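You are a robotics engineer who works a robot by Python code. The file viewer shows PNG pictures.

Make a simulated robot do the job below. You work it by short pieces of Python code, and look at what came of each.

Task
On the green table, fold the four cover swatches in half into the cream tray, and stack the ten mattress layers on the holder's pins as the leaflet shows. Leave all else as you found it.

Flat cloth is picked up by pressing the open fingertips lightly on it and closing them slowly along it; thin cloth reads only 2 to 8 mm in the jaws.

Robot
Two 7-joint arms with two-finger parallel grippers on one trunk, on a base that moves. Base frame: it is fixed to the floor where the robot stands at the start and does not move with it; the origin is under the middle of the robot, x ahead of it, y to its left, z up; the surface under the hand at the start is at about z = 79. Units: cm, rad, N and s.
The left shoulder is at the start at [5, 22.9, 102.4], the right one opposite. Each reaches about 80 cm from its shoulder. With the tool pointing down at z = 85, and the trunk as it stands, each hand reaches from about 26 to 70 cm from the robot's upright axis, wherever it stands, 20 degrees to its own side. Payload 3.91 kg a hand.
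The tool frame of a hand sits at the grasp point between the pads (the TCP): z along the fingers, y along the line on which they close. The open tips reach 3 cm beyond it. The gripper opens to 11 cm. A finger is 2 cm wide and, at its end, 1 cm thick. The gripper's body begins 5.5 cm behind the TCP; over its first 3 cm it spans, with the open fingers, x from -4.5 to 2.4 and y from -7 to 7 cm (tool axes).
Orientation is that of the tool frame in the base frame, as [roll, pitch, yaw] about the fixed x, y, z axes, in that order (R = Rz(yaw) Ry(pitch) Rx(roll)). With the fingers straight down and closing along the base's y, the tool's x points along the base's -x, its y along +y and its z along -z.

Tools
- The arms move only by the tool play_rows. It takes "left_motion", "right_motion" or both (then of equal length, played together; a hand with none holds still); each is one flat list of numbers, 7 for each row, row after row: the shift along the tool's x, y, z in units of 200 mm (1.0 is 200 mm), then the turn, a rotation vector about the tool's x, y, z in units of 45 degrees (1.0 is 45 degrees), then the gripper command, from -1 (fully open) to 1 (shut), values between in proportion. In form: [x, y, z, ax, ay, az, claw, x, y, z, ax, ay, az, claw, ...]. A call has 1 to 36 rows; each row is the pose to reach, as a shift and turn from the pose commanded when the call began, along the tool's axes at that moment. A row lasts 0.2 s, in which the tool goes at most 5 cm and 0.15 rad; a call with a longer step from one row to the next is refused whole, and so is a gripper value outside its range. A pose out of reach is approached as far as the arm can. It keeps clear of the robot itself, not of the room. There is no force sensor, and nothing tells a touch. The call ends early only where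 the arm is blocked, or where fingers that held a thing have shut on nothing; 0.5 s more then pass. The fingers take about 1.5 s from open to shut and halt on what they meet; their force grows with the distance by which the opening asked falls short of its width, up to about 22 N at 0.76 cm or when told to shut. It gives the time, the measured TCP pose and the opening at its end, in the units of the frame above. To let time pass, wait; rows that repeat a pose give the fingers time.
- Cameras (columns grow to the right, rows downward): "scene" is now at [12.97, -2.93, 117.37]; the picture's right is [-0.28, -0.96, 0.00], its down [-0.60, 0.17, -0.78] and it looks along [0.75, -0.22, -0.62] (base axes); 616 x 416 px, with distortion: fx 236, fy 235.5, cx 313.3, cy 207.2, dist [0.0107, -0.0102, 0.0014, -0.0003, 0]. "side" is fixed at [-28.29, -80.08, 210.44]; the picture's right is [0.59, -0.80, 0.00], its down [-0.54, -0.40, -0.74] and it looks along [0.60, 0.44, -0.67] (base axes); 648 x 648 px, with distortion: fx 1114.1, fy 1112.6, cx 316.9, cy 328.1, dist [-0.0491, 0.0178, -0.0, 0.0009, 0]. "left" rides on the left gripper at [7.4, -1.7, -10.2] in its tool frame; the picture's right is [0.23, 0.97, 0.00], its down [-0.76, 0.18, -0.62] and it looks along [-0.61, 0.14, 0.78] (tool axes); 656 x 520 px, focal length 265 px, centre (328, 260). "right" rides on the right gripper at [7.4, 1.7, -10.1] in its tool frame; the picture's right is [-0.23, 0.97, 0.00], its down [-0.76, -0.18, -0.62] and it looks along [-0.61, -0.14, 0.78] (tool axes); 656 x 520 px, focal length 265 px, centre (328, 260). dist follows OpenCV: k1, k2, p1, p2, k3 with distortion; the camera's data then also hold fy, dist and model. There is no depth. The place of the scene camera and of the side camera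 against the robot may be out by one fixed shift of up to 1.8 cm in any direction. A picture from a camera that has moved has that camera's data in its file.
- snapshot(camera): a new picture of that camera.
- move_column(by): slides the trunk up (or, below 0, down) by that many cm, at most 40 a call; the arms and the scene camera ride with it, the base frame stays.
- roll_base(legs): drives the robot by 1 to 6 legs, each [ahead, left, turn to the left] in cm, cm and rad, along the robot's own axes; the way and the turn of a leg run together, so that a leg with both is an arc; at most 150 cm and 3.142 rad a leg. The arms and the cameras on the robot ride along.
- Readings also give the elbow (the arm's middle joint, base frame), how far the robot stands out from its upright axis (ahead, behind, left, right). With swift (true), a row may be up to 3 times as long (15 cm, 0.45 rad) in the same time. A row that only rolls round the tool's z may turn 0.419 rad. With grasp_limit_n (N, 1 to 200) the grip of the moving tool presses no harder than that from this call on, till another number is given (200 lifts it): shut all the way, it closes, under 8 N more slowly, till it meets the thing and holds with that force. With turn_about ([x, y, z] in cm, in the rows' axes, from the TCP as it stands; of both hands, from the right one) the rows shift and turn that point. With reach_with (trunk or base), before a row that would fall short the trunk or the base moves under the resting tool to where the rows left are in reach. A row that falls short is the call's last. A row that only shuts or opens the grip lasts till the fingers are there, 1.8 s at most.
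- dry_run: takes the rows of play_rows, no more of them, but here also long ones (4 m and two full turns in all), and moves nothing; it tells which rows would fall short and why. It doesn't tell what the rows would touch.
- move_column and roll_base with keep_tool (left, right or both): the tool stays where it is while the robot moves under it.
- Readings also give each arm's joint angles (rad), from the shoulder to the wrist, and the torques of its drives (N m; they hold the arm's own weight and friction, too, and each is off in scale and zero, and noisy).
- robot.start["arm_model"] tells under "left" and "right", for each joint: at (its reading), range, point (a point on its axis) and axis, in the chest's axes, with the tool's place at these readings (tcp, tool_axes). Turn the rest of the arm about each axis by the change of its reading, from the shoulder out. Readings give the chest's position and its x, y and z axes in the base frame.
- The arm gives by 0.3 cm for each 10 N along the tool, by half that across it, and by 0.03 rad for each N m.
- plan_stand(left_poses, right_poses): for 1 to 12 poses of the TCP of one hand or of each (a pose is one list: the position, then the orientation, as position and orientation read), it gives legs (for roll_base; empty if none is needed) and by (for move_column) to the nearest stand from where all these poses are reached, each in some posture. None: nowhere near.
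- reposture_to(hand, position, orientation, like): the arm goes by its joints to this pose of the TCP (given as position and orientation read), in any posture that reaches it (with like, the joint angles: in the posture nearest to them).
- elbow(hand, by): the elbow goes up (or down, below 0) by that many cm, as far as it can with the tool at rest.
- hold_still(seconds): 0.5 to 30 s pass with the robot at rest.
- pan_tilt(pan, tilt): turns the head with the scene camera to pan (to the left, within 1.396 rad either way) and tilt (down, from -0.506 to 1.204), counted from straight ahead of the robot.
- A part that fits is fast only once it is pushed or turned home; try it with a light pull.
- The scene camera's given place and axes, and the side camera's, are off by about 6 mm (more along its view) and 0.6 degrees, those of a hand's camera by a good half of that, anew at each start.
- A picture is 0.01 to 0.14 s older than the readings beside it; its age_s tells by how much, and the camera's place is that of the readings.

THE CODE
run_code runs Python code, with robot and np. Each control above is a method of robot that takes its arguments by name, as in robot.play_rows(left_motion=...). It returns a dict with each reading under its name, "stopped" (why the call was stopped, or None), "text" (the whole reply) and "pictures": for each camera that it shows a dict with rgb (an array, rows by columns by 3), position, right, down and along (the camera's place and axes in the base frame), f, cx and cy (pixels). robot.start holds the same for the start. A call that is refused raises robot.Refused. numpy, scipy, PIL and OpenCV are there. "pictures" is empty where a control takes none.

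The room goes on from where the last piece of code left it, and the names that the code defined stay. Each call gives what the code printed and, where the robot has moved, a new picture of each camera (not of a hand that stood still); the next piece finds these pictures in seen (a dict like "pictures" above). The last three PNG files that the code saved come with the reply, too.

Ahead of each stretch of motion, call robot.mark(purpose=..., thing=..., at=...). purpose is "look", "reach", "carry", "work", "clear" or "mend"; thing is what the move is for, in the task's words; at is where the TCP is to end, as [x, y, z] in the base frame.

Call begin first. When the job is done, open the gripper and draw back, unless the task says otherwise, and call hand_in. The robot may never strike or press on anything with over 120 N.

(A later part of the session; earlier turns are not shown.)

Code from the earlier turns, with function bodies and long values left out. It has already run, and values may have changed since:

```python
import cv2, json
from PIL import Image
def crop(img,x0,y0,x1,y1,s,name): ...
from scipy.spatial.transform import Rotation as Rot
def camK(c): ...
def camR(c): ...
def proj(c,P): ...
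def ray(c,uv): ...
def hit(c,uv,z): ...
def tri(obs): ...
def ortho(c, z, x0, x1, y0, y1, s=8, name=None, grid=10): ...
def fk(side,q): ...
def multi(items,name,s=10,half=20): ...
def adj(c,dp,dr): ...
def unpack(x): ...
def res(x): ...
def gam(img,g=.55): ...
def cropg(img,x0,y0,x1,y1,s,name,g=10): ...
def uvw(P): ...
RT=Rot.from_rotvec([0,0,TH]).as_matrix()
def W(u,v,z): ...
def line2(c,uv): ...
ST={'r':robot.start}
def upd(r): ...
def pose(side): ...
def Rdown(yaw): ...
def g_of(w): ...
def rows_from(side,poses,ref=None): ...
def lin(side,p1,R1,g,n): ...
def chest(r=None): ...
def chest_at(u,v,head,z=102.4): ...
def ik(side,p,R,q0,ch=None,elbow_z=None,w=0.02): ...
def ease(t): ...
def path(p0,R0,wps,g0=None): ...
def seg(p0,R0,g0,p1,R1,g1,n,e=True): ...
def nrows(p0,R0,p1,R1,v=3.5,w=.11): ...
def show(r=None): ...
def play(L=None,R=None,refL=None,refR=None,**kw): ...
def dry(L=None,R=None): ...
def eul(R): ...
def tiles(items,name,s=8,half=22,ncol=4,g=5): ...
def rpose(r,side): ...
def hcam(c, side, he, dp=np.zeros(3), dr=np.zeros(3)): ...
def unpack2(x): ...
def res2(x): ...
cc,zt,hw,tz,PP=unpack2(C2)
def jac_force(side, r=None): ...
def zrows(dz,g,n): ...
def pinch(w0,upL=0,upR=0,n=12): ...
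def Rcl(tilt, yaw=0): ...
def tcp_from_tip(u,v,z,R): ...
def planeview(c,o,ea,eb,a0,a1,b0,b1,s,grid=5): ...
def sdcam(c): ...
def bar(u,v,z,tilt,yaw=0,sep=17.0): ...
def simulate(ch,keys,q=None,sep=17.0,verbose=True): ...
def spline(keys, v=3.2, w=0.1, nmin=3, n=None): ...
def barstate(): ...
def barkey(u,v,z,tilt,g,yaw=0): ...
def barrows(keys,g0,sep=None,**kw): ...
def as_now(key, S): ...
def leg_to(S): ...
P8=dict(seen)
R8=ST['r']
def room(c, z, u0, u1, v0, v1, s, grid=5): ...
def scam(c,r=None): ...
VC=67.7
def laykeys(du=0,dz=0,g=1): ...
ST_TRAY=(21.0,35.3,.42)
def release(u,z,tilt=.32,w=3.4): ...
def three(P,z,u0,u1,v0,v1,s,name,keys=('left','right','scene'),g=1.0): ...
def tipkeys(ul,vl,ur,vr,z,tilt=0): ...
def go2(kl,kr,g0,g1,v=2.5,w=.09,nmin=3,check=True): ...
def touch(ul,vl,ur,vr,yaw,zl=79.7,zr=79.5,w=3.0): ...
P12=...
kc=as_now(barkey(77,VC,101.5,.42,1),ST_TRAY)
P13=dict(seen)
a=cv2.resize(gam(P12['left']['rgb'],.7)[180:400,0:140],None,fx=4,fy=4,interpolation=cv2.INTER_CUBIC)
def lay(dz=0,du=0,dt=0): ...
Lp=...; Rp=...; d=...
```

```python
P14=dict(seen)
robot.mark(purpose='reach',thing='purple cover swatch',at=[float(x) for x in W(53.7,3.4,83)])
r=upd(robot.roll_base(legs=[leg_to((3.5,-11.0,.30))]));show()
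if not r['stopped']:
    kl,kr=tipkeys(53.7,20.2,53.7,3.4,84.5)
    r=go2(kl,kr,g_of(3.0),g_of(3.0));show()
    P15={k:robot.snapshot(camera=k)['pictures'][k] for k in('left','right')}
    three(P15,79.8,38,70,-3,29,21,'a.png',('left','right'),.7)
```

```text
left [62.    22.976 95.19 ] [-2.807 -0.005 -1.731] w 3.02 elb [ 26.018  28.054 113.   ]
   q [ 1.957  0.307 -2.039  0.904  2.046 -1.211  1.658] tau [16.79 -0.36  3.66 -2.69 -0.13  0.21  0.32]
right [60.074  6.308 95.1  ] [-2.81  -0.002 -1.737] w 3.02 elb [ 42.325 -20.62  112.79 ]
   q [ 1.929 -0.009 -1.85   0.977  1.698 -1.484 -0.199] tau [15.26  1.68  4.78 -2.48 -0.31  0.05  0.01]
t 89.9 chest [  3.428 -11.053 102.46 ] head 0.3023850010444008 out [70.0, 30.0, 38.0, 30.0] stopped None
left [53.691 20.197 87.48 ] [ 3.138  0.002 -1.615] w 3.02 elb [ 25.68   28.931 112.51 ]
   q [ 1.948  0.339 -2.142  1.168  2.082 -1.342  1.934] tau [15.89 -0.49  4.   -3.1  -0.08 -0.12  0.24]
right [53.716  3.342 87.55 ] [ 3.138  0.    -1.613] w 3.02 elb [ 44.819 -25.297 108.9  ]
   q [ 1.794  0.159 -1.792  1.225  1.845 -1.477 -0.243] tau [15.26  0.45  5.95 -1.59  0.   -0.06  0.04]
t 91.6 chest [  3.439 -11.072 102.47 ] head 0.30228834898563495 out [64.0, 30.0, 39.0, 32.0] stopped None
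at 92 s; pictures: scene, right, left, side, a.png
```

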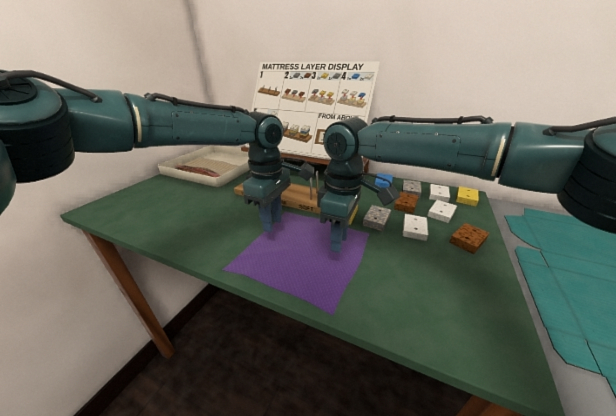

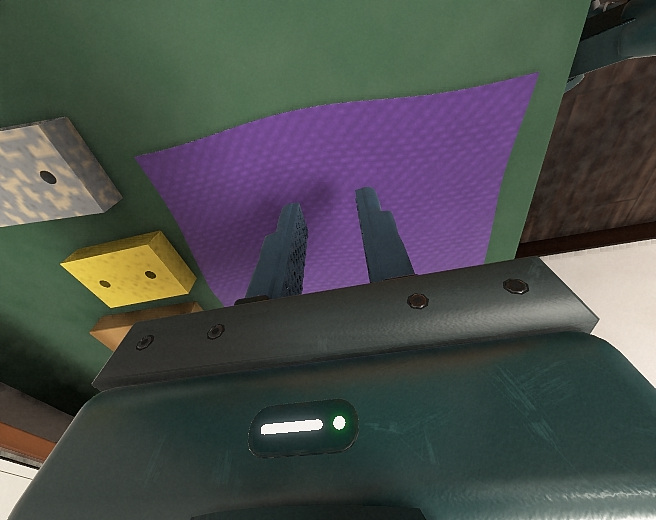

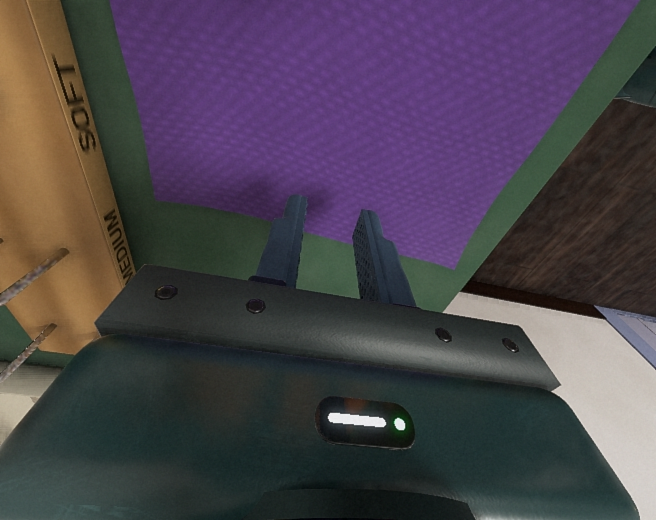

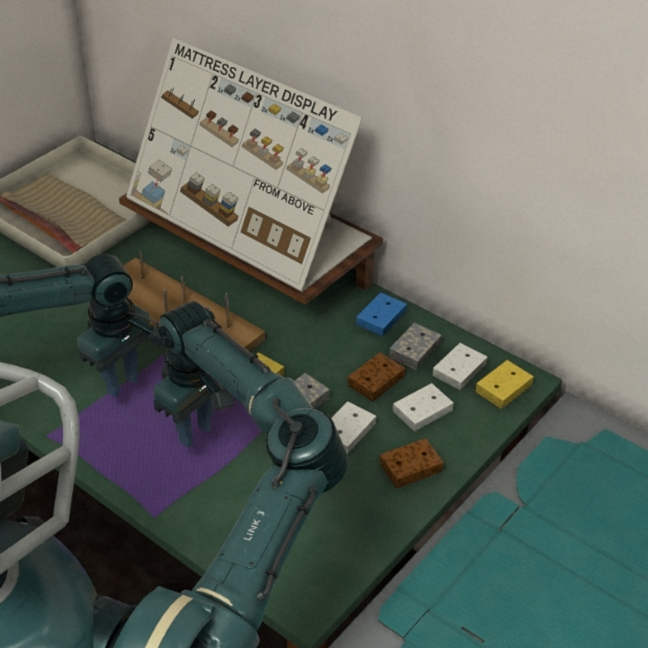

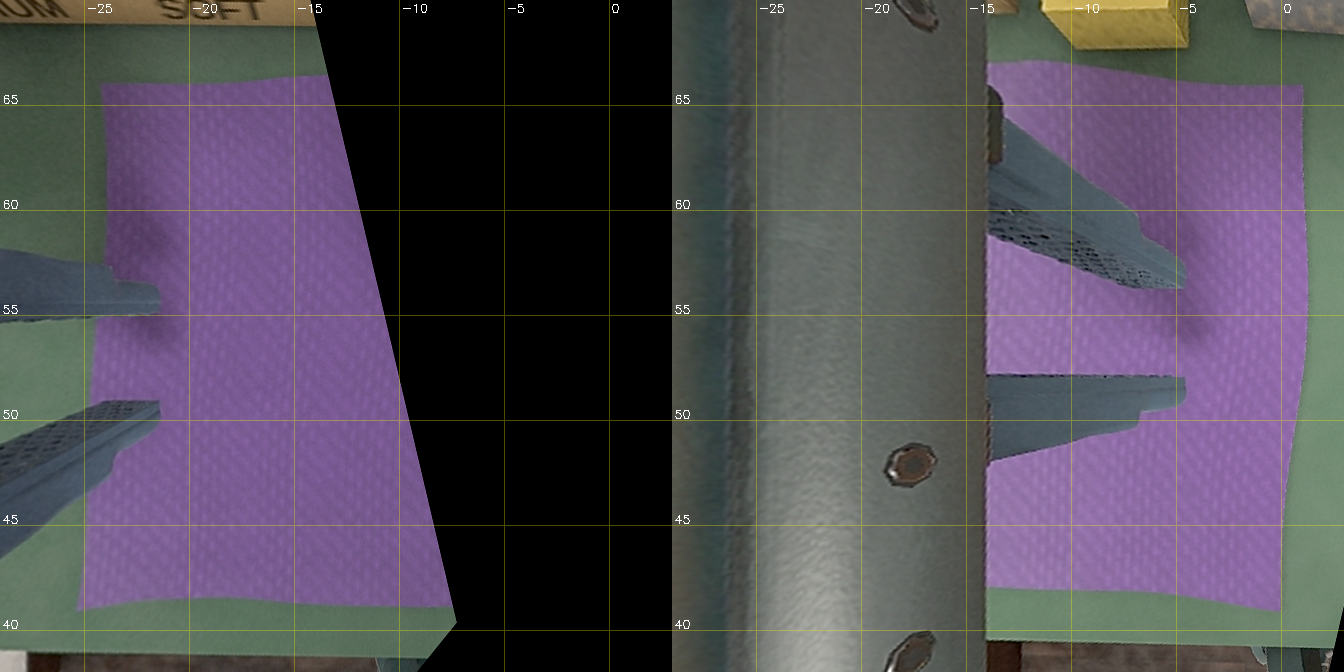

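```python
r=touch(53.8,20.1,53.75,3.3,-0.035)
if r['left_position'][2]>82.82 and r['right_position'][2]>82.65:
    robot.mark(purpose='work',thing='purple cover swatch: pinch its middle line',at=[float(x) for x in pose('right')[0]])
    r=pinch(2.9,0,0,n=7);show()
```

```text
left [53.705 20.107 83.07 ] [-3.136 -0.002 -1.646] w 2.98 elb [ 26.278  29.237 110.1  ]
   q [ 1.866  0.342 -2.145  1.18   2.028 -1.262  1.922] tau [14.13 -1.03  3.03 -2.09 -0.07  0.2   0.29]
right [53.709  3.282 82.91 ] [-3.135  0.003 -1.651] w 3.02 elb [ 45.228 -25.279 106.39 ]
   q [ 1.714  0.161 -1.822  1.243  1.777 -1.4   -0.185] tau [11.12 -0.26  3.36 -0.61  0.07  0.18  0.03]
t 93.4 chest [  3.35  -11.096 102.48 ] head 0.30228834898563495 out [64.0, 30.0, 39.0, 32.0] stopped None
left Fz 3.6979494882203516
right Fz 8.952216972305731
left [53.78 20.   83.05] [-3.135 -0.002 -1.648] w 0.22 elb [ 26.278  29.237 110.1  ]
   q [ 1.866  0.342 -2.142  1.18   2.025 -1.262  1.922] tau [14.43  0.47  2.7  -2.79 -0.42  0.14  0.33]
right [53.783  3.405 82.93 ] [-3.135  0.003 -1.651] w 0.22 elb [ 45.23  -25.079 106.29 ]
   q [ 1.712  0.157 -1.819  1.234  1.773 -1.403 -0.187] tau [11.32  0.77  3.32 -0.81  0.05 -0.21  0.1 ]
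t 96.8 chest [  3.35  -11.096 102.47 ] head 0.30228834898563495 out [64.0, 30.0, 39.0, 32.0] stopped None
at 97 s; pictures: scene, right, left, side
```

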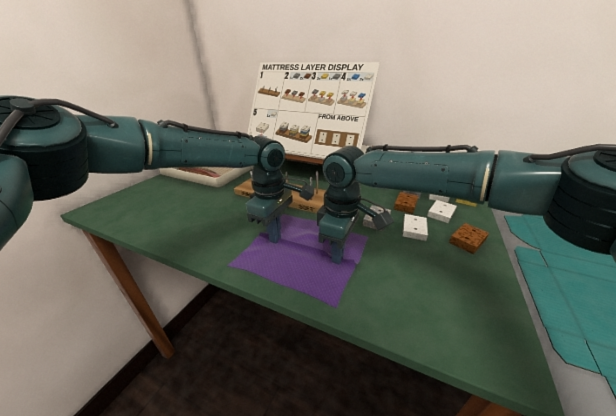

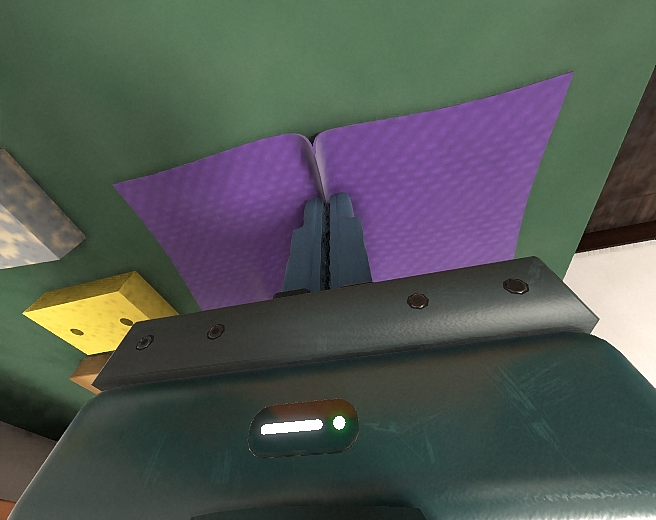

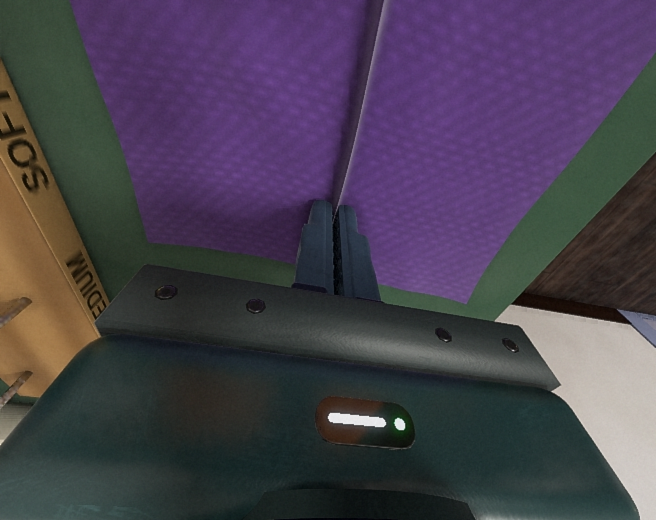

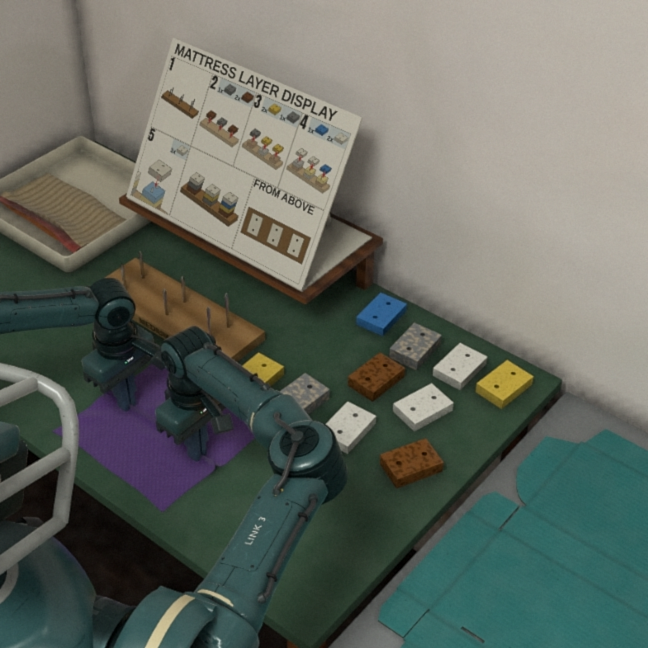

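```python
robot.mark(purpose='work',thing='purple cover swatch: lift by its middle line so it folds in half',at=[float(x) for x in W(61,6,104)])
kc=as_now(barkey(77,VC,102,.42,1),ST_TRAY)
Lp,Rp=barrows([barkey(53.8,11.7,86,0,1,-.035),barkey(54.8,12,93.5,.08,1,-.05),kc],1,v=1.9)
d=dry(Lp,Rp);print(len(Lp),d)
if d.startswith('every'):
    r=play(Lp,Rp);show()
    c,Rc=chest();cs,Rs=chest_at(*ST_TRAY);eb=uvw(cs+Rs@Rc.T@(np.array(r['left_elbow'])-c));print('elbow at tray',eb)
    if not r['stopped'] and min(r['left_gripper_width'],r['right_gripper_width'])>.12 and eb[1]<76:
        robot.mark(purpose='carry',thing='purple cover swatch to the cream tray',at=[float(x) for x in W(78.5,59.3,86)])
        r=upd(robot.roll_base(legs=[leg_to(ST_TRAY)]));show()
```

```text
13 every row is in reach
left [ 62.662  22.925 104.37 ] [-2.725  0.    -1.728] w 0.22 elb [ 25.688  26.429 115.8  ]
   q [ 2.047  0.265 -1.95   0.763  2.046 -1.323  1.606] tau [17.37  0.73  2.86 -2.93 -0.31  0.4   0.35]
right [ 60.65    6.413 104.23 ] [-2.726 -0.007 -1.728] w 0.21 elb [ 40.062 -19.186 116.09 ]
   q [ 2.044 -0.073 -1.785  0.813  1.679 -1.604 -0.319] tau [15.47  3.2   3.3  -2.77 -0.56 -0.04  0.03]
t 99.9 chest [  3.458 -11.042 102.48 ] head 0.30228834898563495 out [70.0, 30.0, 36.0, 30.0] stopped None
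elbow at tray [ 38.675  75.122 115.726]
left [ 75.893  76.003 104.35 ] [-2.724 -0.002 -1.615] w 0.22 elb [ 38.677  75.342 115.8  ]
   q [ 2.047  0.265 -1.95   0.764  2.046 -1.325  1.606] tau [17.09 -0.06  3.06 -2.94 -0.26  0.3   0.35]
right [ 75.826  59.414 104.22 ] [-2.726 -0.007 -1.613] w 0.21 elb [ 58.394  31.639 116.08 ]
   q [ 2.044 -0.073 -1.785  0.813  1.681 -1.604 -0.318] tau [15.32  3.84  4.02 -2.56 -0.35 -0.04  0.04]
t 103.6 chest [ 21.024  35.477 102.49 ] head 0.4168582550349592 out [70.0, 30.0, 36.0, 30.0] stopped None
at 104 s; pictures: scene, right, left, side
```

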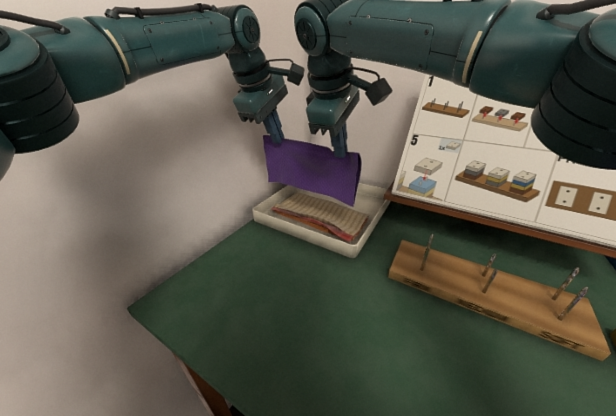

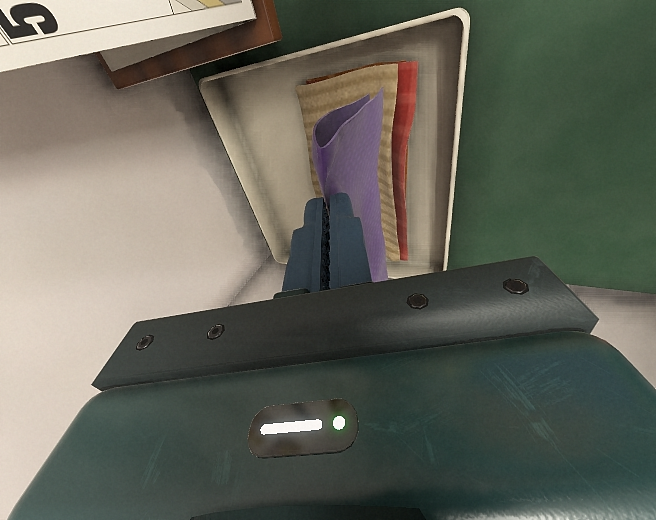

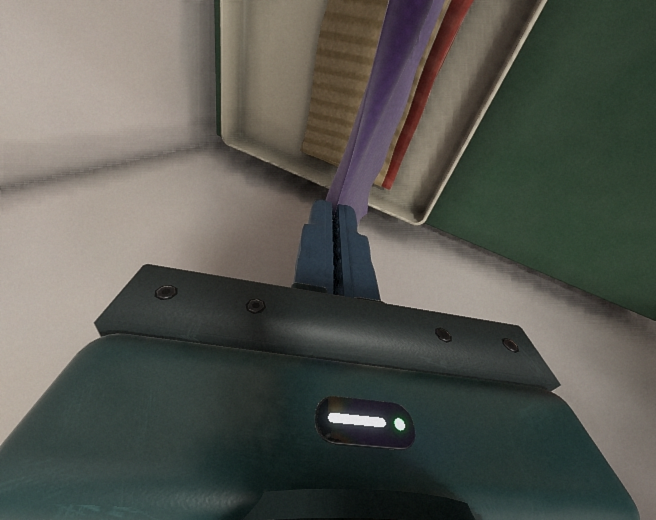

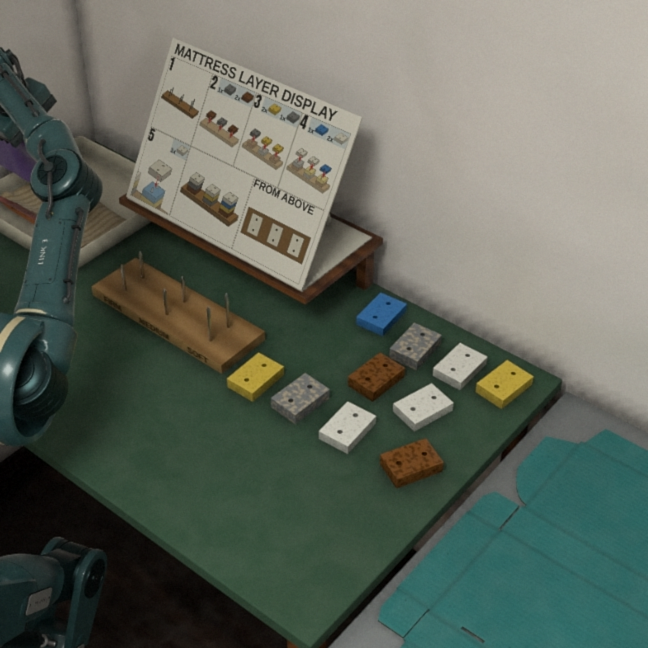

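```python
if lay(1.0,1.9,.11):
    robot.mark(purpose='clear',thing='purple cover swatch',at=[float(x) for x in W(75.5,59.3,95.7)])
    Lp,Rp=release(79.6,83.3,tilt=.43,w=3.0);d=dry(Lp,Rp);print(d)
    r=play(Lp,Rp);show()
```

```text
21 every row is in reach
left [78.276 75.985 86.1  ] [-2.712  0.002 -1.614] w 0.22 elb [ 40.626  77.028 107.6  ]
   q [ 1.768  0.291 -2.012  0.881  1.915 -0.979  1.688] tau [17.85 -0.45  3.71 -2.68 -0.14  0.22  0.25]
right [78.349 59.393 86.04 ] [-2.714 -0.002 -1.611] w 0.21 elb [ 61.825  30.986 107.9  ]
   q [ 1.772 -0.014 -1.932  0.977  1.513 -1.312 -0.141] tau [16.89  1.01  4.59 -2.38 -0.37 -0.07  0.04]
t 109.2 chest [ 21.005  35.456 102.48 ] head 0.4168582550349592 out [72.0, 30.0, 37.0, 30.0] stopped None
every row is in reach
left [75.982 76.036 95.54 ] [-2.763 -0.003 -1.613] w 3.02 elb [ 38.928  77.175 112.69 ]
   q [ 1.946  0.316 -2.004  0.908  2.005 -1.182  1.672] tau [17.18 -0.65  3.68 -2.52 -0.11  0.33  0.28]
right [75.848 59.375 95.57 ] [-2.76   0.004 -1.618] w 3.01 elb [ 60.632  30.324 112.7  ]
   q [ 1.925 -0.009 -1.833  0.984  1.635 -1.478 -0.187] tau [16.04  2.67  4.76 -2.26 -0.34  0.12  0.04]
t 111.6 chest [ 21.015  35.456 102.48 ] head 0.4168582550349592 out [71.0, 30.0, 38.0, 30.0] stopped None
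at 112 s; pictures: scene, right, left, side
```

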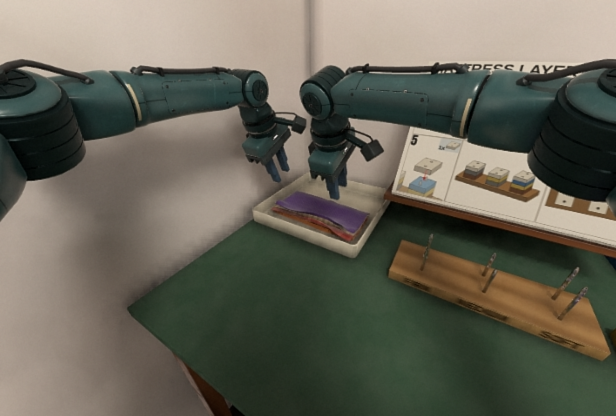

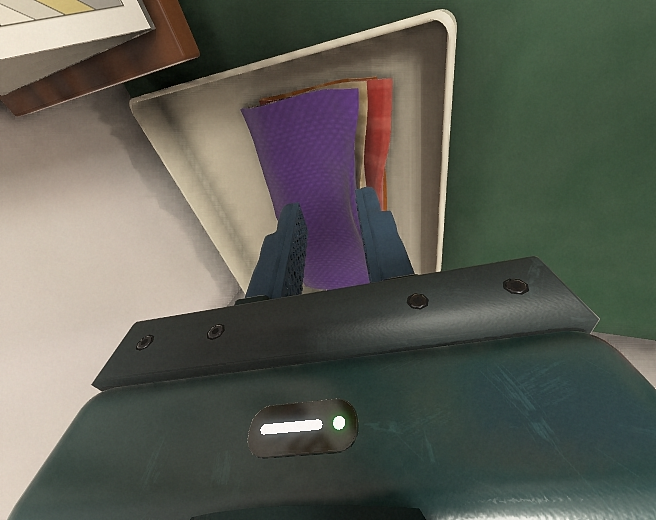

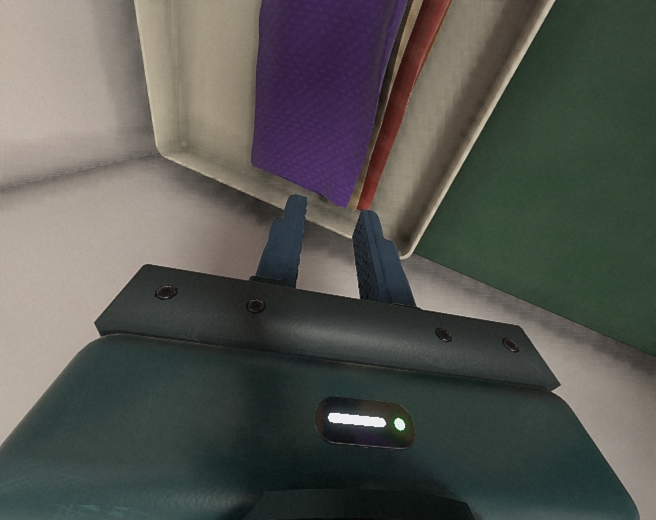

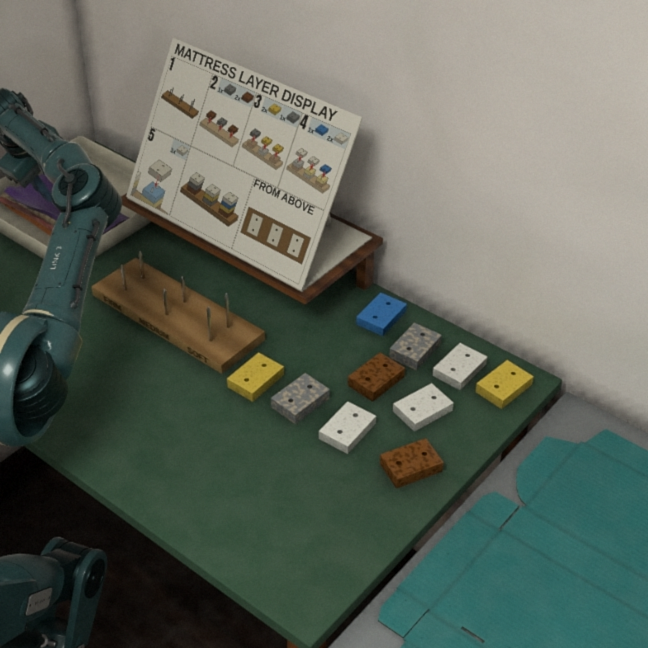

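```python
P16=dict(seen);R16=ST['r']
three(P16,81.5,70,95,51,85,20,'a.png',('left','right'),.7)
a=cv2.resize(gam(P16['scene']['rgb'],.7)[170:265,245:395],None,fx=8,fy=8,interpolation=cv2.INTER_CUBIC)
b=planeview(scam(P16['scene']),W(78.5,0,0),-RT[:,1],[0,0,1],-84,-84+1200/35,77,88,35,grid=1)[:,:1200]
Image.fromarray(np.vstack([a,b])).save('b.png')
# leaflet, rectified, from the sharp views
o=W(84.2,50.3,90.6);ea=-RT[:,1];eb=W(99.2,50.3,117)-o;Lh=np.linalg.norm(eb);eb/=Lh
im=[planeview(c,o,ea,eb,-1,43,-1,31.5,20,grid=1000) for c in (sdcam(P16['side']),scam(P8['scene'],R8))]
Image.fromarray(np.vstack(im)).save('c.png')
```

```text
at 112 s; pictures: a.png, b.png, c.png
```

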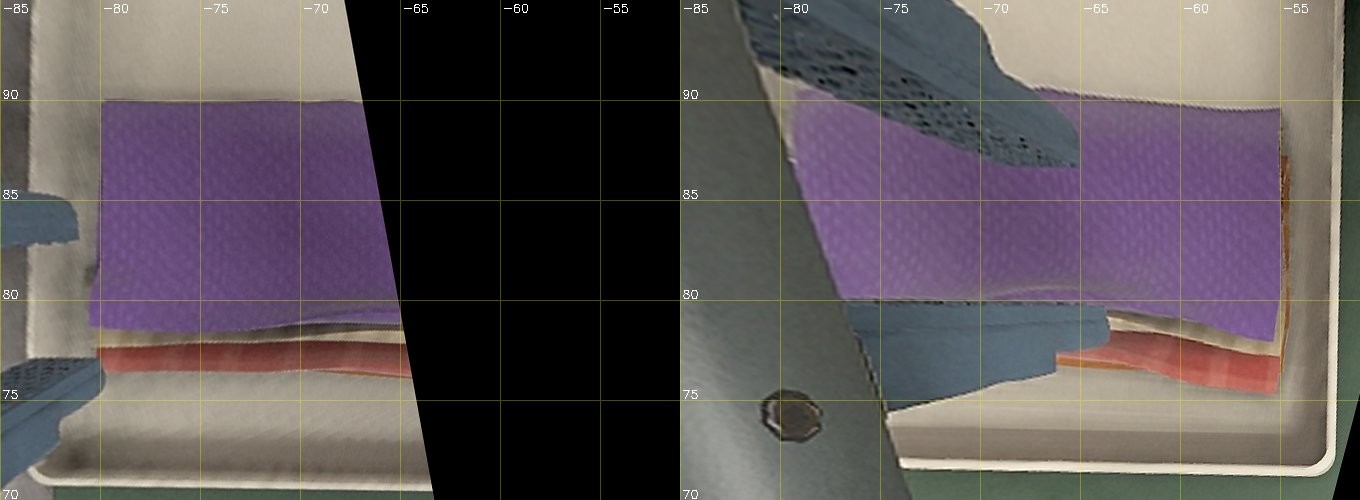

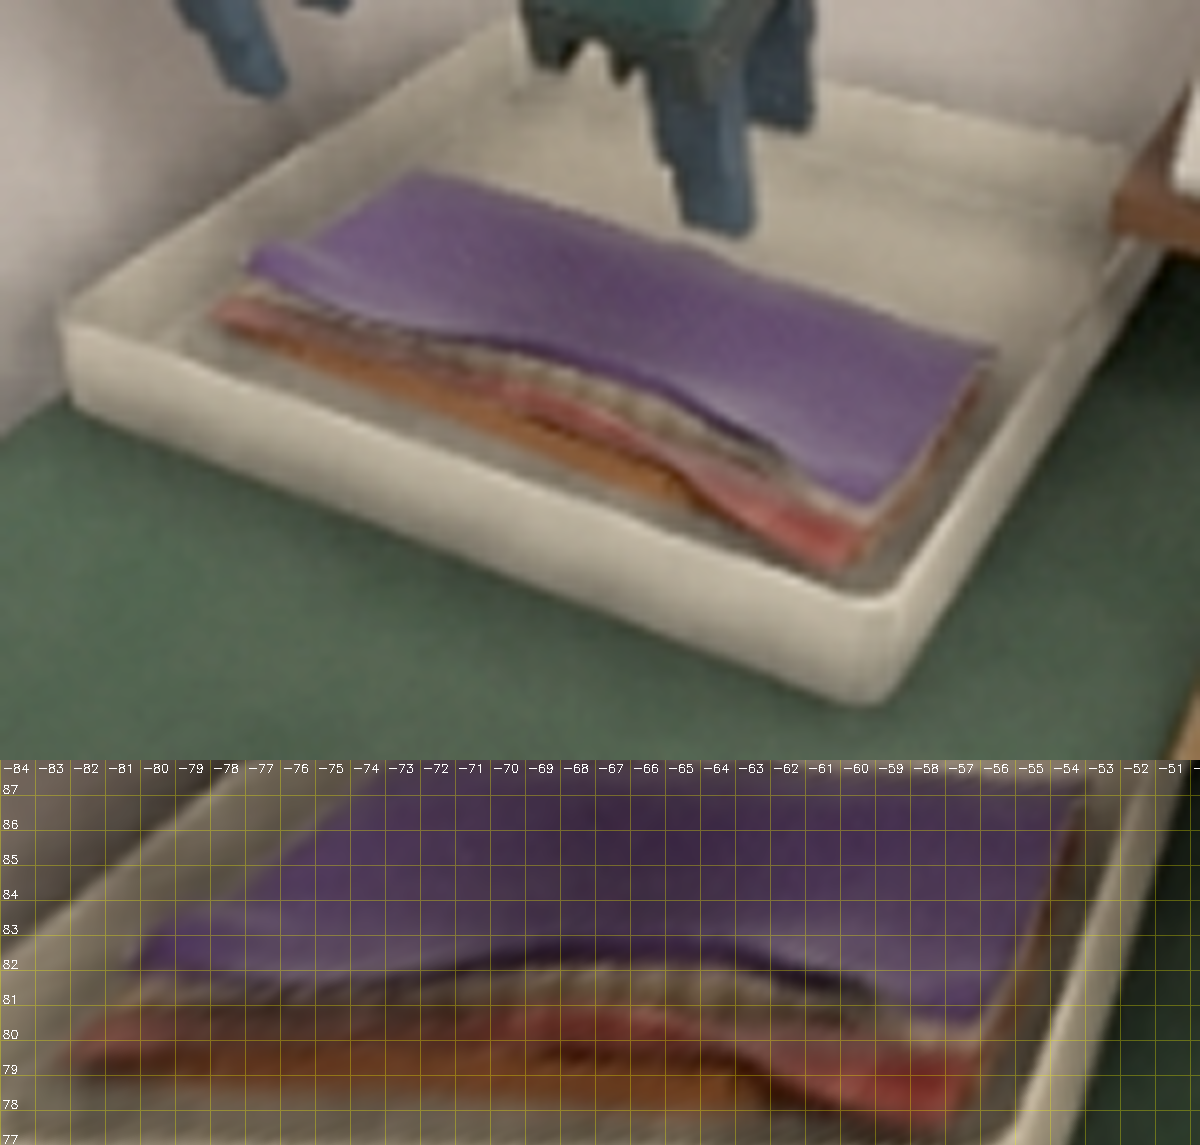

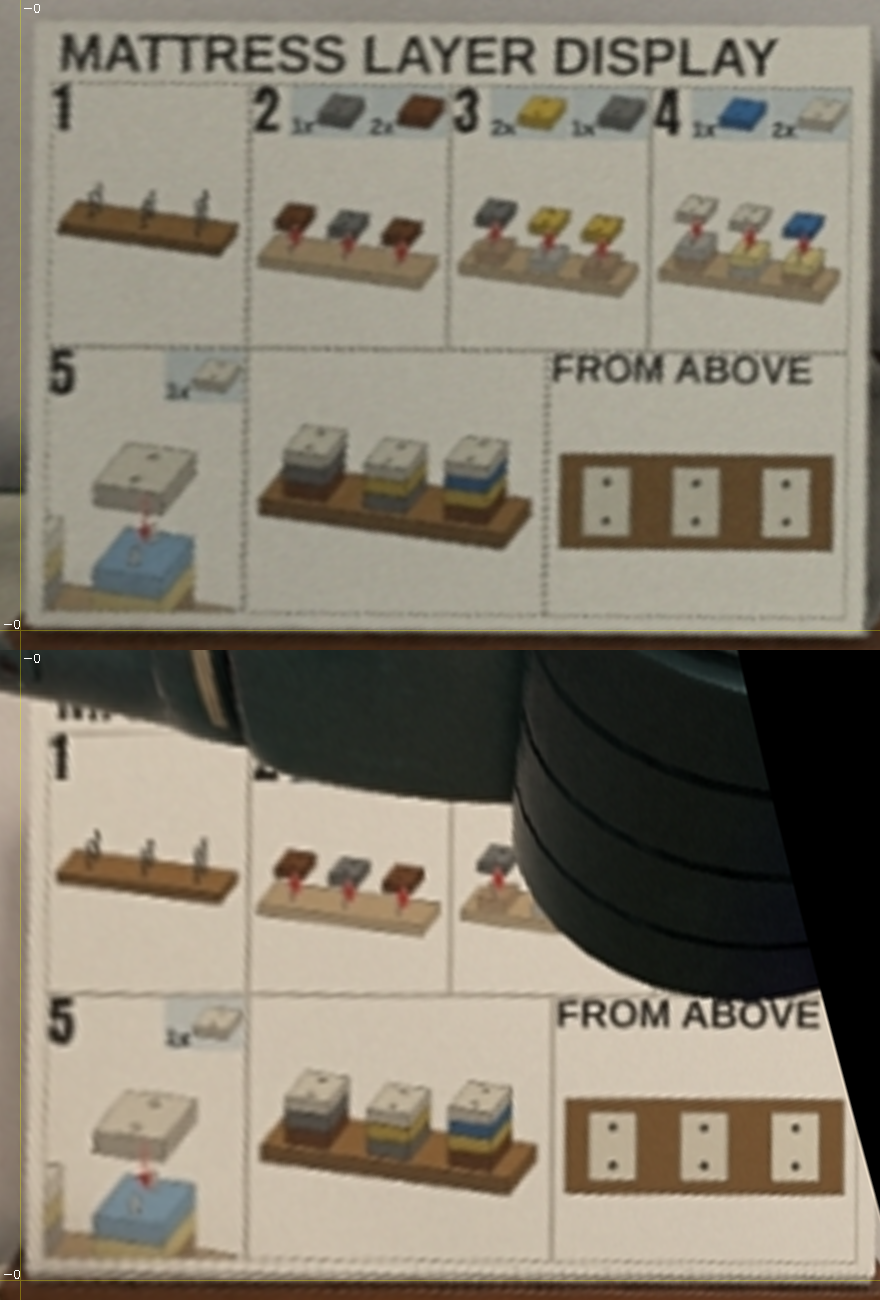

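```python
sdc=sdcam(P16['side'])
def darkspot(img,uv,rad=3,frac=.5):
    g=cv2.cvtColor(img,cv2.COLOR_RGB2GRAY).astype(float);u,v=int(round(uv[0])),int(round(uv[1]))
    for it in range(2):
        p=g[v-rad:v+rad+1,u-rad:u+rad+1];bg=np.percentile(p,70);w=np.clip(bg-p-(bg-p.min())*(1-frac),0,None)
        yy,xx=np.mgrid[-rad:rad+1,-rad:rad+1];c=np.array([u+(w*xx).sum()/w.sum(),v+(w*yy).sum()/w.sum()]);u,v=int(round(c[0])),int(round(c[1]))
    return c
H0={'blue':[(374.7,317),(388,303.3)],'grayF':[(408.7,348.3),(422.3,334)],'whiteF':[(453,369.3),(467.3,355.3)],'yellowF':[(496.3,386.3),(513,373.3)],
'brownM':[(367.7,379),(385.3,365.3)],'whiteM':[(412.7,408.7),(433.7,397.3)],'grayN':[(290.3,400.3),(309.7,386.3)],'whiteN':[(339.7,431.7),(355.3,415)],'brownN':[(398.7,463),(424,453.7)],'yellowN':[(246,380),(264,365.3)]}
LAY={}
for n,(a,b) in H0.items():
    A_=[uvw(hit(sdc,darkspot(P16['side']['rgb'],x),81.6)[0]) for x in (a,b)]
    c=(A_[0]+A_[1])/2;d=A_[1]-A_[0];LAY[n]=[c[0],c[1],np.arctan2(d[1],d[0])];print(n,np.round(LAY[n],2),np.linalg.norm(d).round(2))
print('shelf right',tri([(cc['sd'],(305.5,298)),(cc['s0'],(223,130))]))
def Rly(yaw,tilt=.35): return RT@Rot.from_rotvec([0,0,yaw]).as_matrix()@Rot.from_rotvec([0,-tilt,0]).as_matrix()@Rdown(0)
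for S in [(21,15,.42),(21,12,.42)]:
    ch=chest_at(*S);q=np.array(ST['r']['right_joint angles']);q[6]+=1.57;print(S)
    for n,(u,v,y,z) in [('pL',(74.7,40,0,93)),('pL',(74.7,40,0,82)),('pM',(74.7,29.5,0,82)),('pR',(74.7,19,0,82))]+[(n,(*LAY[n],80.4)) for n in LAY]:
        R=Rly(y);q2,e,pts=ik('right',tcp_from_tip(u,v,z,R),R,q,ch,elbow_z=110);print(n,round(e,2),np.linalg.norm(pts[5]-pts[1]).round(1),uvw(pts[3]).round(0),q2.round(2))
```

```text
blue [96.92  0.48  0.07] 4.38
grayF [94.02 -8.8   0.05] 4.4
whiteF [ 94.46 -17.55  -0.01] 4.39
yellowF [ 95.56 -25.57  -0.12] 4.37
brownM [83.81 -8.05 -0.08] 4.41
whiteM [ 82.78 -18.16  -0.27] 4.38
grayN [72.1  -1.36 -0.09] 4.4
whiteN [ 71.65 -11.35   0.06] 4.37
brownN [ 71.97 -23.38  -0.46] 4.45
yellowN [71.21  7.5   0.  ] 4.41
shelf right (array([83.417,  2.931, 90.377]), [array([-0.4, -0.7]), array([0.4, 0.3])])
(21, 15, 0.42)
pL 0.0 55.6 [ 61.  11. 110.] [ 1.82 -0.02 -1.6   0.99  1.45 -1.63  1.41]
pL 0.0 54.5 [ 61.  12. 110.] [ 1.85 -0.06 -2.05  1.08  1.71 -1.25  1.52]
pM 0.0 46.4 [ 65.   0. 110.] [ 1.85  0.33 -1.94  1.55  1.49 -1.32  1.65]
pR 0.0 39.5 [ 64. -10. 110.] [ 1.9   0.66 -1.98  1.87  1.41 -1.32  1.64]
blue 0.0 54.6 [ 64. -13. 110.] [ 1.96  0.74 -2.43  1.06  1.95 -0.92  0.54]
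grayF 0.0 51.9 [ 60. -20. 110.] [ 2.1   1.   -2.49  1.25  1.83 -0.93  0.5 ]
whiteF 0.0 53.8 [ 58. -23. 109.] [ 2.14  1.09 -2.57  1.12  1.91 -0.93  0.31]
yellowF 0.01 57.1 [ 59. -23. 108.] [ 2.05  1.1  -2.57  0.86  2.06 -0.96  0.14]
brownM 0.01 41.6 [ 55. -27. 109.] [ 2.36  1.26 -2.57  1.78  1.44 -1.09  0.99]
whiteM 0.13 42.6 [ 50. -31. 103.] [ 2.51  1.55 -2.57  1.73  1.31 -1.29  0.91]
grayN 0.02 29.9 [ 54. -28. 109.] [ 2.42  1.29 -2.57  2.25  1.28 -1.26  1.46]
whiteN 0.0 30.3 [ 44. -33. 110.] [ 0.57  1.88 -0.78  2.24  1.37 -1.04  0.93]
brownN 0.0 34.4 [ 40. -34. 110.] [ 0.86  1.98 -1.12  2.08  1.37 -1.09  1.15]
yellowN 0.0 30.9 [ 60. -21. 110.] [ 2.09  1.03 -2.22  2.21  1.3  -1.26  1.61]
(21, 12, 0.42)
pL 0.0 58.0 [ 59.  11. 110.] [ 1.83 -0.16 -1.64  0.77  1.49 -1.6   1.33]
pL 0.0 56.9 [ 58.  12. 110.] [ 1.87 -0.21 -2.19  0.88  1.89 -1.21  1.43]
pM 0.0 48.6 [ 64.   0. 110.] [ 1.85  0.23 -1.95  1.43  1.53 -1.31  1.63]
pR 0.0 41.3 [ 65. -10. 110.] [ 1.88  0.57 -1.96  1.79  1.43 -1.32  1.65]
blue 0.0 54.9 [ 64. -14. 110.] [ 1.94  0.67 -2.42  1.04  1.95 -0.93  0.59]
grayF 0.0 51.7 [ 61. -22. 110.] [ 2.06  0.95 -2.44  1.26  1.8  -0.94  0.58]
whiteF 0.0 53.1 [ 59. -25. 110.] [ 2.13  1.05 -2.57  1.17  1.89 -0.92  0.4 ]
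yellowF 0.01 56.1 [ 59. -26. 108.] [ 2.08  1.09 -2.57  0.95  2.   -0.95  0.26]
brownM 0.0 41.4 [ 56. -28. 110.] [ 2.31  1.17 -2.54  1.78  1.46 -1.07  1.07]
whiteM 0.08 41.7 [ 51. -33. 105.] [ 2.46  1.46 -2.57  1.77  1.33 -1.25  1.01]
grayN 0.0 30.4 [ 56. -28. 110.] [ 2.3   1.17 -2.45  2.23  1.3  -1.24  1.56]
whiteN 0.0 29.7 [ 47. -35. 110.] [ 0.31  1.84 -0.51  2.26  1.34 -1.07  1.05]
brownN 0.0 33.1 [ 42. -36. 110.] [ 0.77  1.94 -1.02  2.13  1.34 -1.13  1.26]
yellowN 0.0 32.2 [ 61. -21. 110.] [ 2.02  0.93 -2.14  2.16  1.32 -1.28  1.67]
at 112 s; pictures: none, as the robot has not moved
```

```python
def simpath(ch,q,pts_,tilt=.35,n=5,ez=None):
    prev=None
    for nme,(u,v,y,z) in pts_:
        cur=np.array([u,v,y,z]);steps=[cur] if prev is None else [prev+(cur-prev)*t for t in np.linspace(0,1,n+1)[1:]]
        for x in steps:
            R=Rly(x[2],tilt);q,e,pts=ik('right',tcp_from_tip(x[0],x[1],x[3],R),R,q,ch,elbow_z=ez,w=.2)
        print(nme,round(e,2),np.linalg.norm(pts[5]-pts[1]).round(1),uvw(pts[3]).round(0),q.round(2));prev=cur
PL,PM,PR=(74.7,40,0),(74.7,29.5,0),(74.7,19,0)
seq=[('start',(74,35,0,93)),('brownM',(*LAY['brownM'],80.4)),('L',(*PL,93)),('Ld',(*PL,82.5)),('grayF',(*LAY['grayF'],80.4)),('M',(*PM,82.5)),('brownN',(*LAY['brownN'],80.4)),('brownNup',(*LAY['brownN'],92)),('R',(*PR,82.5)),('grayN',(*LAY['grayN'],80.4)),('yellowF',(*LAY['yellowF'],80.4)),('yellowFup',(*LAY['yellowF'],90)),('whiteN',(*LAY['whiteN'],80.4))]
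for S,zc,ez in [((21,14,.32),102.5,None),((21,14,.32),110,None),((21,14,.32),110,103)]:
    print(S,zc,ez);q=np.array(ST['r']['right_joint angles']);q[6]+=1.57
    simpath(chest_at(*S,z=zc),q,seq,ez=ez)
```

```text
(21, 14, 0.32) 102.5 None
start 0.0 54.2 [ 59.   6. 113.] [ 1.95 -0.03 -1.79  1.09  1.67 -1.49  1.41]
brownM 0.0 43.4 [ 55. -28. 106.] [ 1.91  1.14 -2.06  1.7   1.39 -1.18  0.99]
L 0.0 58.5 [ 57.  12. 111.] [ 1.89 -0.26 -1.79  0.72  1.66 -1.51  1.27]
Ld 0.0 57.5 [ 58.  12. 107.] [ 1.73 -0.23 -1.88  0.83  1.58 -1.35  1.39]
grayF 0.0 53.6 [ 60. -22. 106.] [ 1.76  0.91 -1.97  1.13  1.61 -1.09  0.51]
M 0.0 49.4 [ 63.   0. 109.] [ 1.82  0.16 -1.9   1.39  1.51 -1.32  1.56]
brownN 0.0 35.1 [ 40. -36. 100.] [ 2.04  1.75 -2.03  2.05  1.19 -1.45  1.11]
brownNup 0.0 36.6 [ 42. -36. 101.] [ 2.2   1.67 -1.81  1.99  1.36 -1.78  1.03]
R 0.0 42.5 [ 63. -10. 108.] [ 1.8   0.51 -1.84  1.74  1.39 -1.38  1.57]
grayN 0.0 32.2 [ 54. -29. 106.] [ 1.86  1.18 -1.95  2.17  1.25 -1.36  1.44]
yellowF 0.0 58.2 [ 58. -24. 104.] [ 1.66  1.01 -1.85  0.76  1.68 -1.13  0.2 ]
yellowFup 0.0 58.7 [ 58. -24. 107.] [ 1.86  0.97 -1.84  0.7   1.64 -1.33  0.16]
whiteN 0.0 31.7 [ 45. -35. 102.] [ 1.87  1.56 -1.92  2.18  1.27 -1.31  0.92]
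(21, 14, 0.32) 110 None
start 0.0 53.2 [ 61.   6. 118.] [ 1.84 -0.02 -1.87  1.16  1.59 -1.38  1.5 ]
brownM 0.0 44.3 [ 56. -27. 113.] [ 1.8   1.09 -2.17  1.65  1.32 -0.98  1.07]
L 0.0 57.6 [ 58.  11. 116.] [ 1.78 -0.23 -1.85  0.82  1.6  -1.4   1.36]
Ld 0.0 57.9 [ 58.  12. 110.] [ 1.6  -0.25 -1.95  0.79  1.51 -1.25  1.42]
grayF 0.0 54.4 [ 60. -21. 110.] [ 1.63  0.87 -2.01  1.08  1.62 -0.93  0.52]
M 0.0 49.9 [ 63.   1. 113.] [ 1.68  0.14 -1.96  1.36  1.4  -1.23  1.62]
brownN 0.0 36.2 [ 41. -36. 108.] [ 1.89  1.7  -2.16  2.    1.08 -1.2   1.21]
brownNup 0.0 35.2 [ 40. -36. 108.] [ 2.05  1.73 -1.91  2.05  1.26 -1.57  1.08]
R 0.0 43.0 [ 64. -10. 112.] [ 1.66  0.49 -1.9   1.71  1.24 -1.28  1.63]
grayN 0.0 33.3 [ 56. -28. 111.] [ 1.71  1.13 -2.05  2.12  1.06 -1.21  1.54]
yellowF 0.01 58.8 [ 59. -23. 108.] [ 1.49  0.96 -1.85  0.68  1.75 -0.98  0.16]
yellowFup 0.0 58.1 [ 58. -24. 112.] [ 1.72  1.01 -1.86  0.76  1.68 -1.17  0.19]
whiteN 0.0 32.9 [ 46. -34. 110.] [ 1.67  1.52 -2.    2.14  1.09 -1.09  1.01]
(21, 14, 0.32) 110 103
start 0.0 53.2 [ 60.   7. 104.] [ 1.33 -0.08 -1.05  1.16  0.75 -1.86  1.29]
brownM 0.0 44.3 [ 54. -28. 103.] [ 1.04  1.12 -1.15  1.65  1.07 -1.3   0.93]
L 0.01 57.6 [ 56.  14. 104.] [ 1.3  -0.35 -0.77  0.82  0.37 -1.82  1.09]
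Ld 0.0 57.9 [ 57.  12. 103.] [ 1.31 -0.23 -1.32  0.79  0.84 -1.51  1.31]
grayF 0.0 54.4 [ 59. -21. 103.] [ 1.2   0.88 -1.21  1.08  1.18 -1.21  0.47]
M 0.0 49.9 [ 63.  -0. 103.] [ 1.33  0.18 -1.45  1.36  0.98 -1.56  1.48]
brownN 0.03 36.2 [ 40. -36. 105.] [ 2.39  1.8  -2.57  2.    1.02 -1.31  1.14]
brownNup 0.0 35.2 [ 41. -35. 103.] [ 2.73  1.84 -2.46  2.05  1.15 -1.73  1.01]
R 0.0 43.0 [ 63. -11. 103.] [ 1.31  0.52 -1.45  1.71  0.99 -1.56  1.49]
grayN 0.0 33.3 [ 53. -28. 103.] [ 1.02  1.16 -1.25  2.12  0.95 -1.45  1.38]
yellowF 0.01 58.8 [ 58. -23. 103.] [ 1.16  0.93 -1.    0.68  1.19 -1.18  0.14]
yellowFup 0.0 58.1 [ 59. -21. 103.] [ 1.16  0.85 -0.43  0.76  0.73 -1.52  0.06]
whiteN 0.0 32.9 [ 44. -34. 103.] [-0.02  1.36 -0.18  2.14  1.02 -1.3   0.89]
at 112 s; pictures: none, as the robot has not moved
```

```python
robot.mark(purpose='clear',thing='cream tray',at=[float(x) for x in W(68.5,59.3,96)])
Lp,Rp=barrows([barkey(68.5,VC,93,0.0,g_of(3))],g_of(3),v=2.2,w=.08);d=dry(Lp,Rp);print(d)
simulate(chest(),[(68.5,VC,93,0)],sep=16.7)
r=play(Lp,Rp);show()
robot.mark(purpose='reach',thing='brown mattress layer',at=[float(x) for x in W(82.8,-8,83.3)])
ST_LAY=(21,14,.32)
r=upd(robot.roll_base(legs=[leg_to(ST_LAY)]));show()
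r=upd(robot.pan_tilt(pan=-0.35,tilt=0.62))
P17={k:robot.snapshot(camera=k)['pictures'][k] for k in('left','right','scene')};R17=ST['r']
```

```text
every row is in reach
(68.5, 67.7, 93, 0) ['l e0.0 d56.5 elb[ 38.  77. 114.]', 'r e0.0 d55.9 elb[ 61.  30. 112.]'] [ 2.    0.31 -2.05  0.92  2.09 -1.57  1.66] [ 1.89 -0.   -1.69  0.97  1.9  -1.65 -0.19]
left [68.515 76.026 96.05 ] [-3.138  0.002 -1.616] w 3.02 elb [ 38.404  77.032 113.81 ]
   q [ 1.984  0.321 -2.018  0.918  2.063 -1.576  1.662] tau [16.3  -0.72  3.66 -2.77 -0.1  -0.06  0.32]
right [68.562 59.342 96.03 ] [-3.137  0.    -1.616] w 3.01 elb [ 61.031  30.362 111.89 ]
   q [ 1.885 -0.003 -1.689  0.969  1.892 -1.653 -0.187] tau [14.68  1.66  5.41 -1.95 -0.03 -0.09  0.  ]
t 113.1 chest [ 20.985  35.455 102.56 ] head 0.4168582550349592 out [66.0, 30.0, 38.0, 30.0] stopped None
left [72.137 50.017 96.01 ] [-3.138  0.002 -1.71 ] w 3.02 elb [ 42.204  53.864 113.8  ]
   q [ 1.984  0.319 -2.018  0.918  2.061 -1.576  1.662] tau [16.42 -0.34  3.59 -2.78 -0.07 -0.04  0.26]
right [70.578 33.425 96.   ] [-3.136 -0.002 -1.711] w 3.01 elb [ 60.318   5.298 111.9  ]
   q [ 1.885 -0.003 -1.689  0.969  1.89  -1.651 -0.187] tau [15.79  1.78  5.43 -1.93  0.01 -0.08 -0.01]
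t 115.5 chest [ 20.972  14.125 102.56 ] head 0.3221100872558641 out [66.0, 30.0, 38.0, 30.0] stopped None
at 117 s; pictures: scene, right, left, side
```

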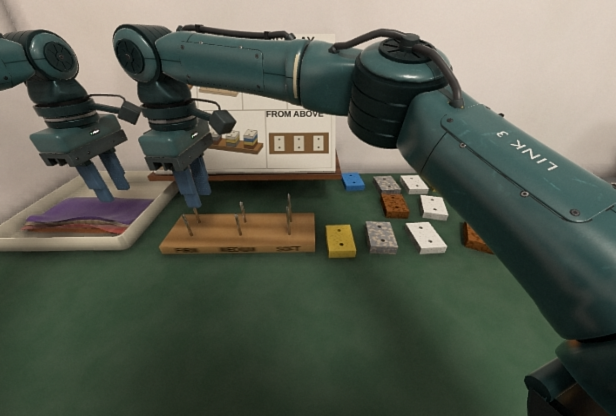

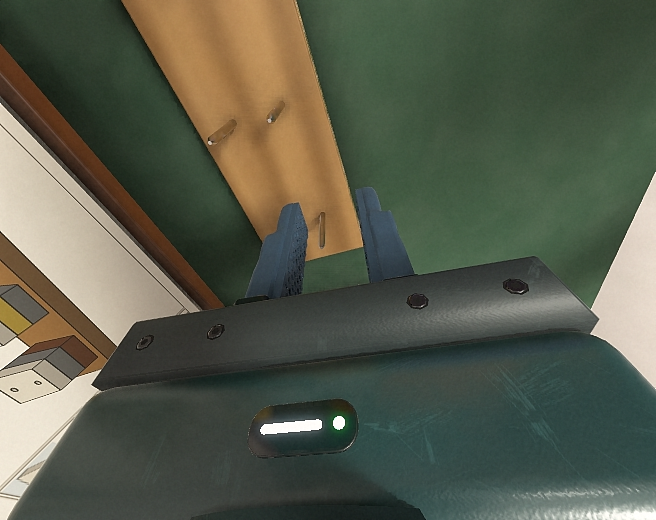

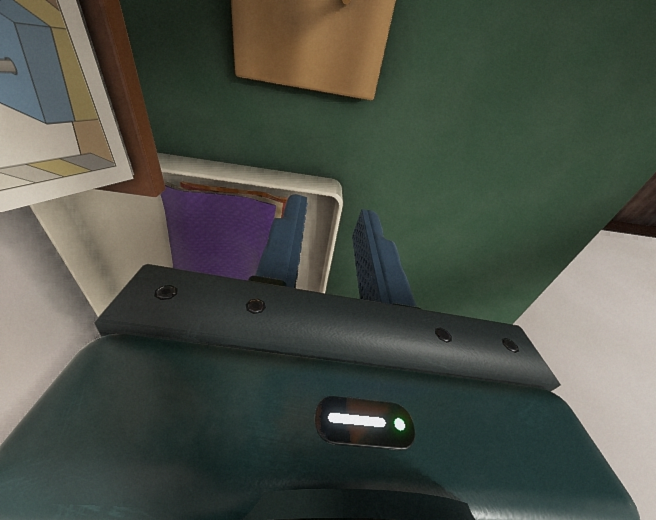

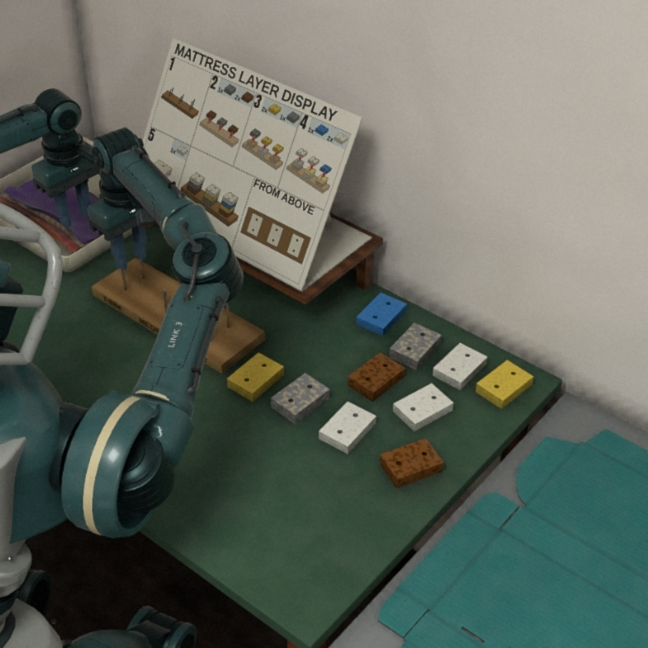

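```python
def lk(u,v,z,yaw,g,tilt=.35):
    R=Rly(yaw,tilt);return (tcp_from_tip(u,v,z,R),R,g)
GO=g_of(7.6)
def rmove(keys,g0,v=3.2,w=.11,nmin=3,n=None,**kw):
    p,R=pose('right');pa=spline([(p,R,g0)]+keys,v=v,w=w,nmin=nmin,n=n)
    d=dry(None,pa)
    if not d.startswith('every'): print(d);raise RuntimeError('reach')
    return play(None,pa,**kw)
def tip(side='right',r=None):
    p,R=rpose(r or ST['r'],side);return uvw(p+3*R[:,2])
def showr():
    r=ST['r'];p,R=pose('right');Rr=RT.T@R
    yaw=np.arctan2(-Rr[0,1],Rr[1,1]);tl=np.arctan2(Rr[0,2]*np.cos(yaw)+Rr[1,2]*np.sin(yaw),-Rr[2,2])
    print('tip',tip(),'yaw %.3f tilt %.3f roll %.3f'%(yaw,tl,Rr[2,1]),'w',r['right_gripper_width'],'elb',uvw(r['right_elbow']).round(0),'q',np.round(r['right_joint angles'],2),'tau',r['right_joint torques'],'t',r['t'],r['stopped'])
u,v,y=LAY['brownM']
p,R=pose('right')
Rp=spline([(p,R,g_of(3)),lk(73,13,93,.55,g_of(6),.22),lk(u,v,86.5,y,GO)],v=3,w=.105)
pl,Rl=pose('left')
Lp=spline([(pl,Rl,g_of(3)),(W(55,63,99),Rl,g_of(3))],n=len(Rp))
d=dry(Lp,Rp);print(len(Rp),d)
if d.startswith('every'): r=play(Lp,Rp);show();showr()
```

```text
18 every row is in reach
left [54.973 63.001 99.   ] [-3.137  0.003 -1.712] w 3.02 elb [ 25.22   65.435 114.11 ]
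   q [ 2.269  0.963 -2.084  1.513  1.939 -1.672  1.62 ] tau [11.75 -4.91  4.77 -2.01 -0.15 -0.06  0.34]
right [82.846 -7.886 89.27 ] [3.138 0.349 3.027] w 7.71 elb [ 54.353 -27.989 107.4  ]
   q [ 1.969  1.155 -1.941  1.682  1.45  -1.33   0.927] tau [10.41 -3.82  7.26 -1.39 -0.16  0.23  0.  ]
t 121.6 chest [ 20.964  14.074 102.58 ] head 0.3220139544096666 out [56.0, 30.0, 54.0, 57.0] stopped None
tip [83.87  -7.949 86.451] yaw -0.070 tilt 0.349 roll 0.003 w 7.71 elb [ 54. -28. 107.] q [ 1.97  1.16 -1.94  1.68  1.45 -1.33  0.93] tau [10.41, -3.82, 7.26, -1.39, -0.16, 0.23, 0.0] t 121.6 None
at 122 s; pictures: scene, right, left, side
```

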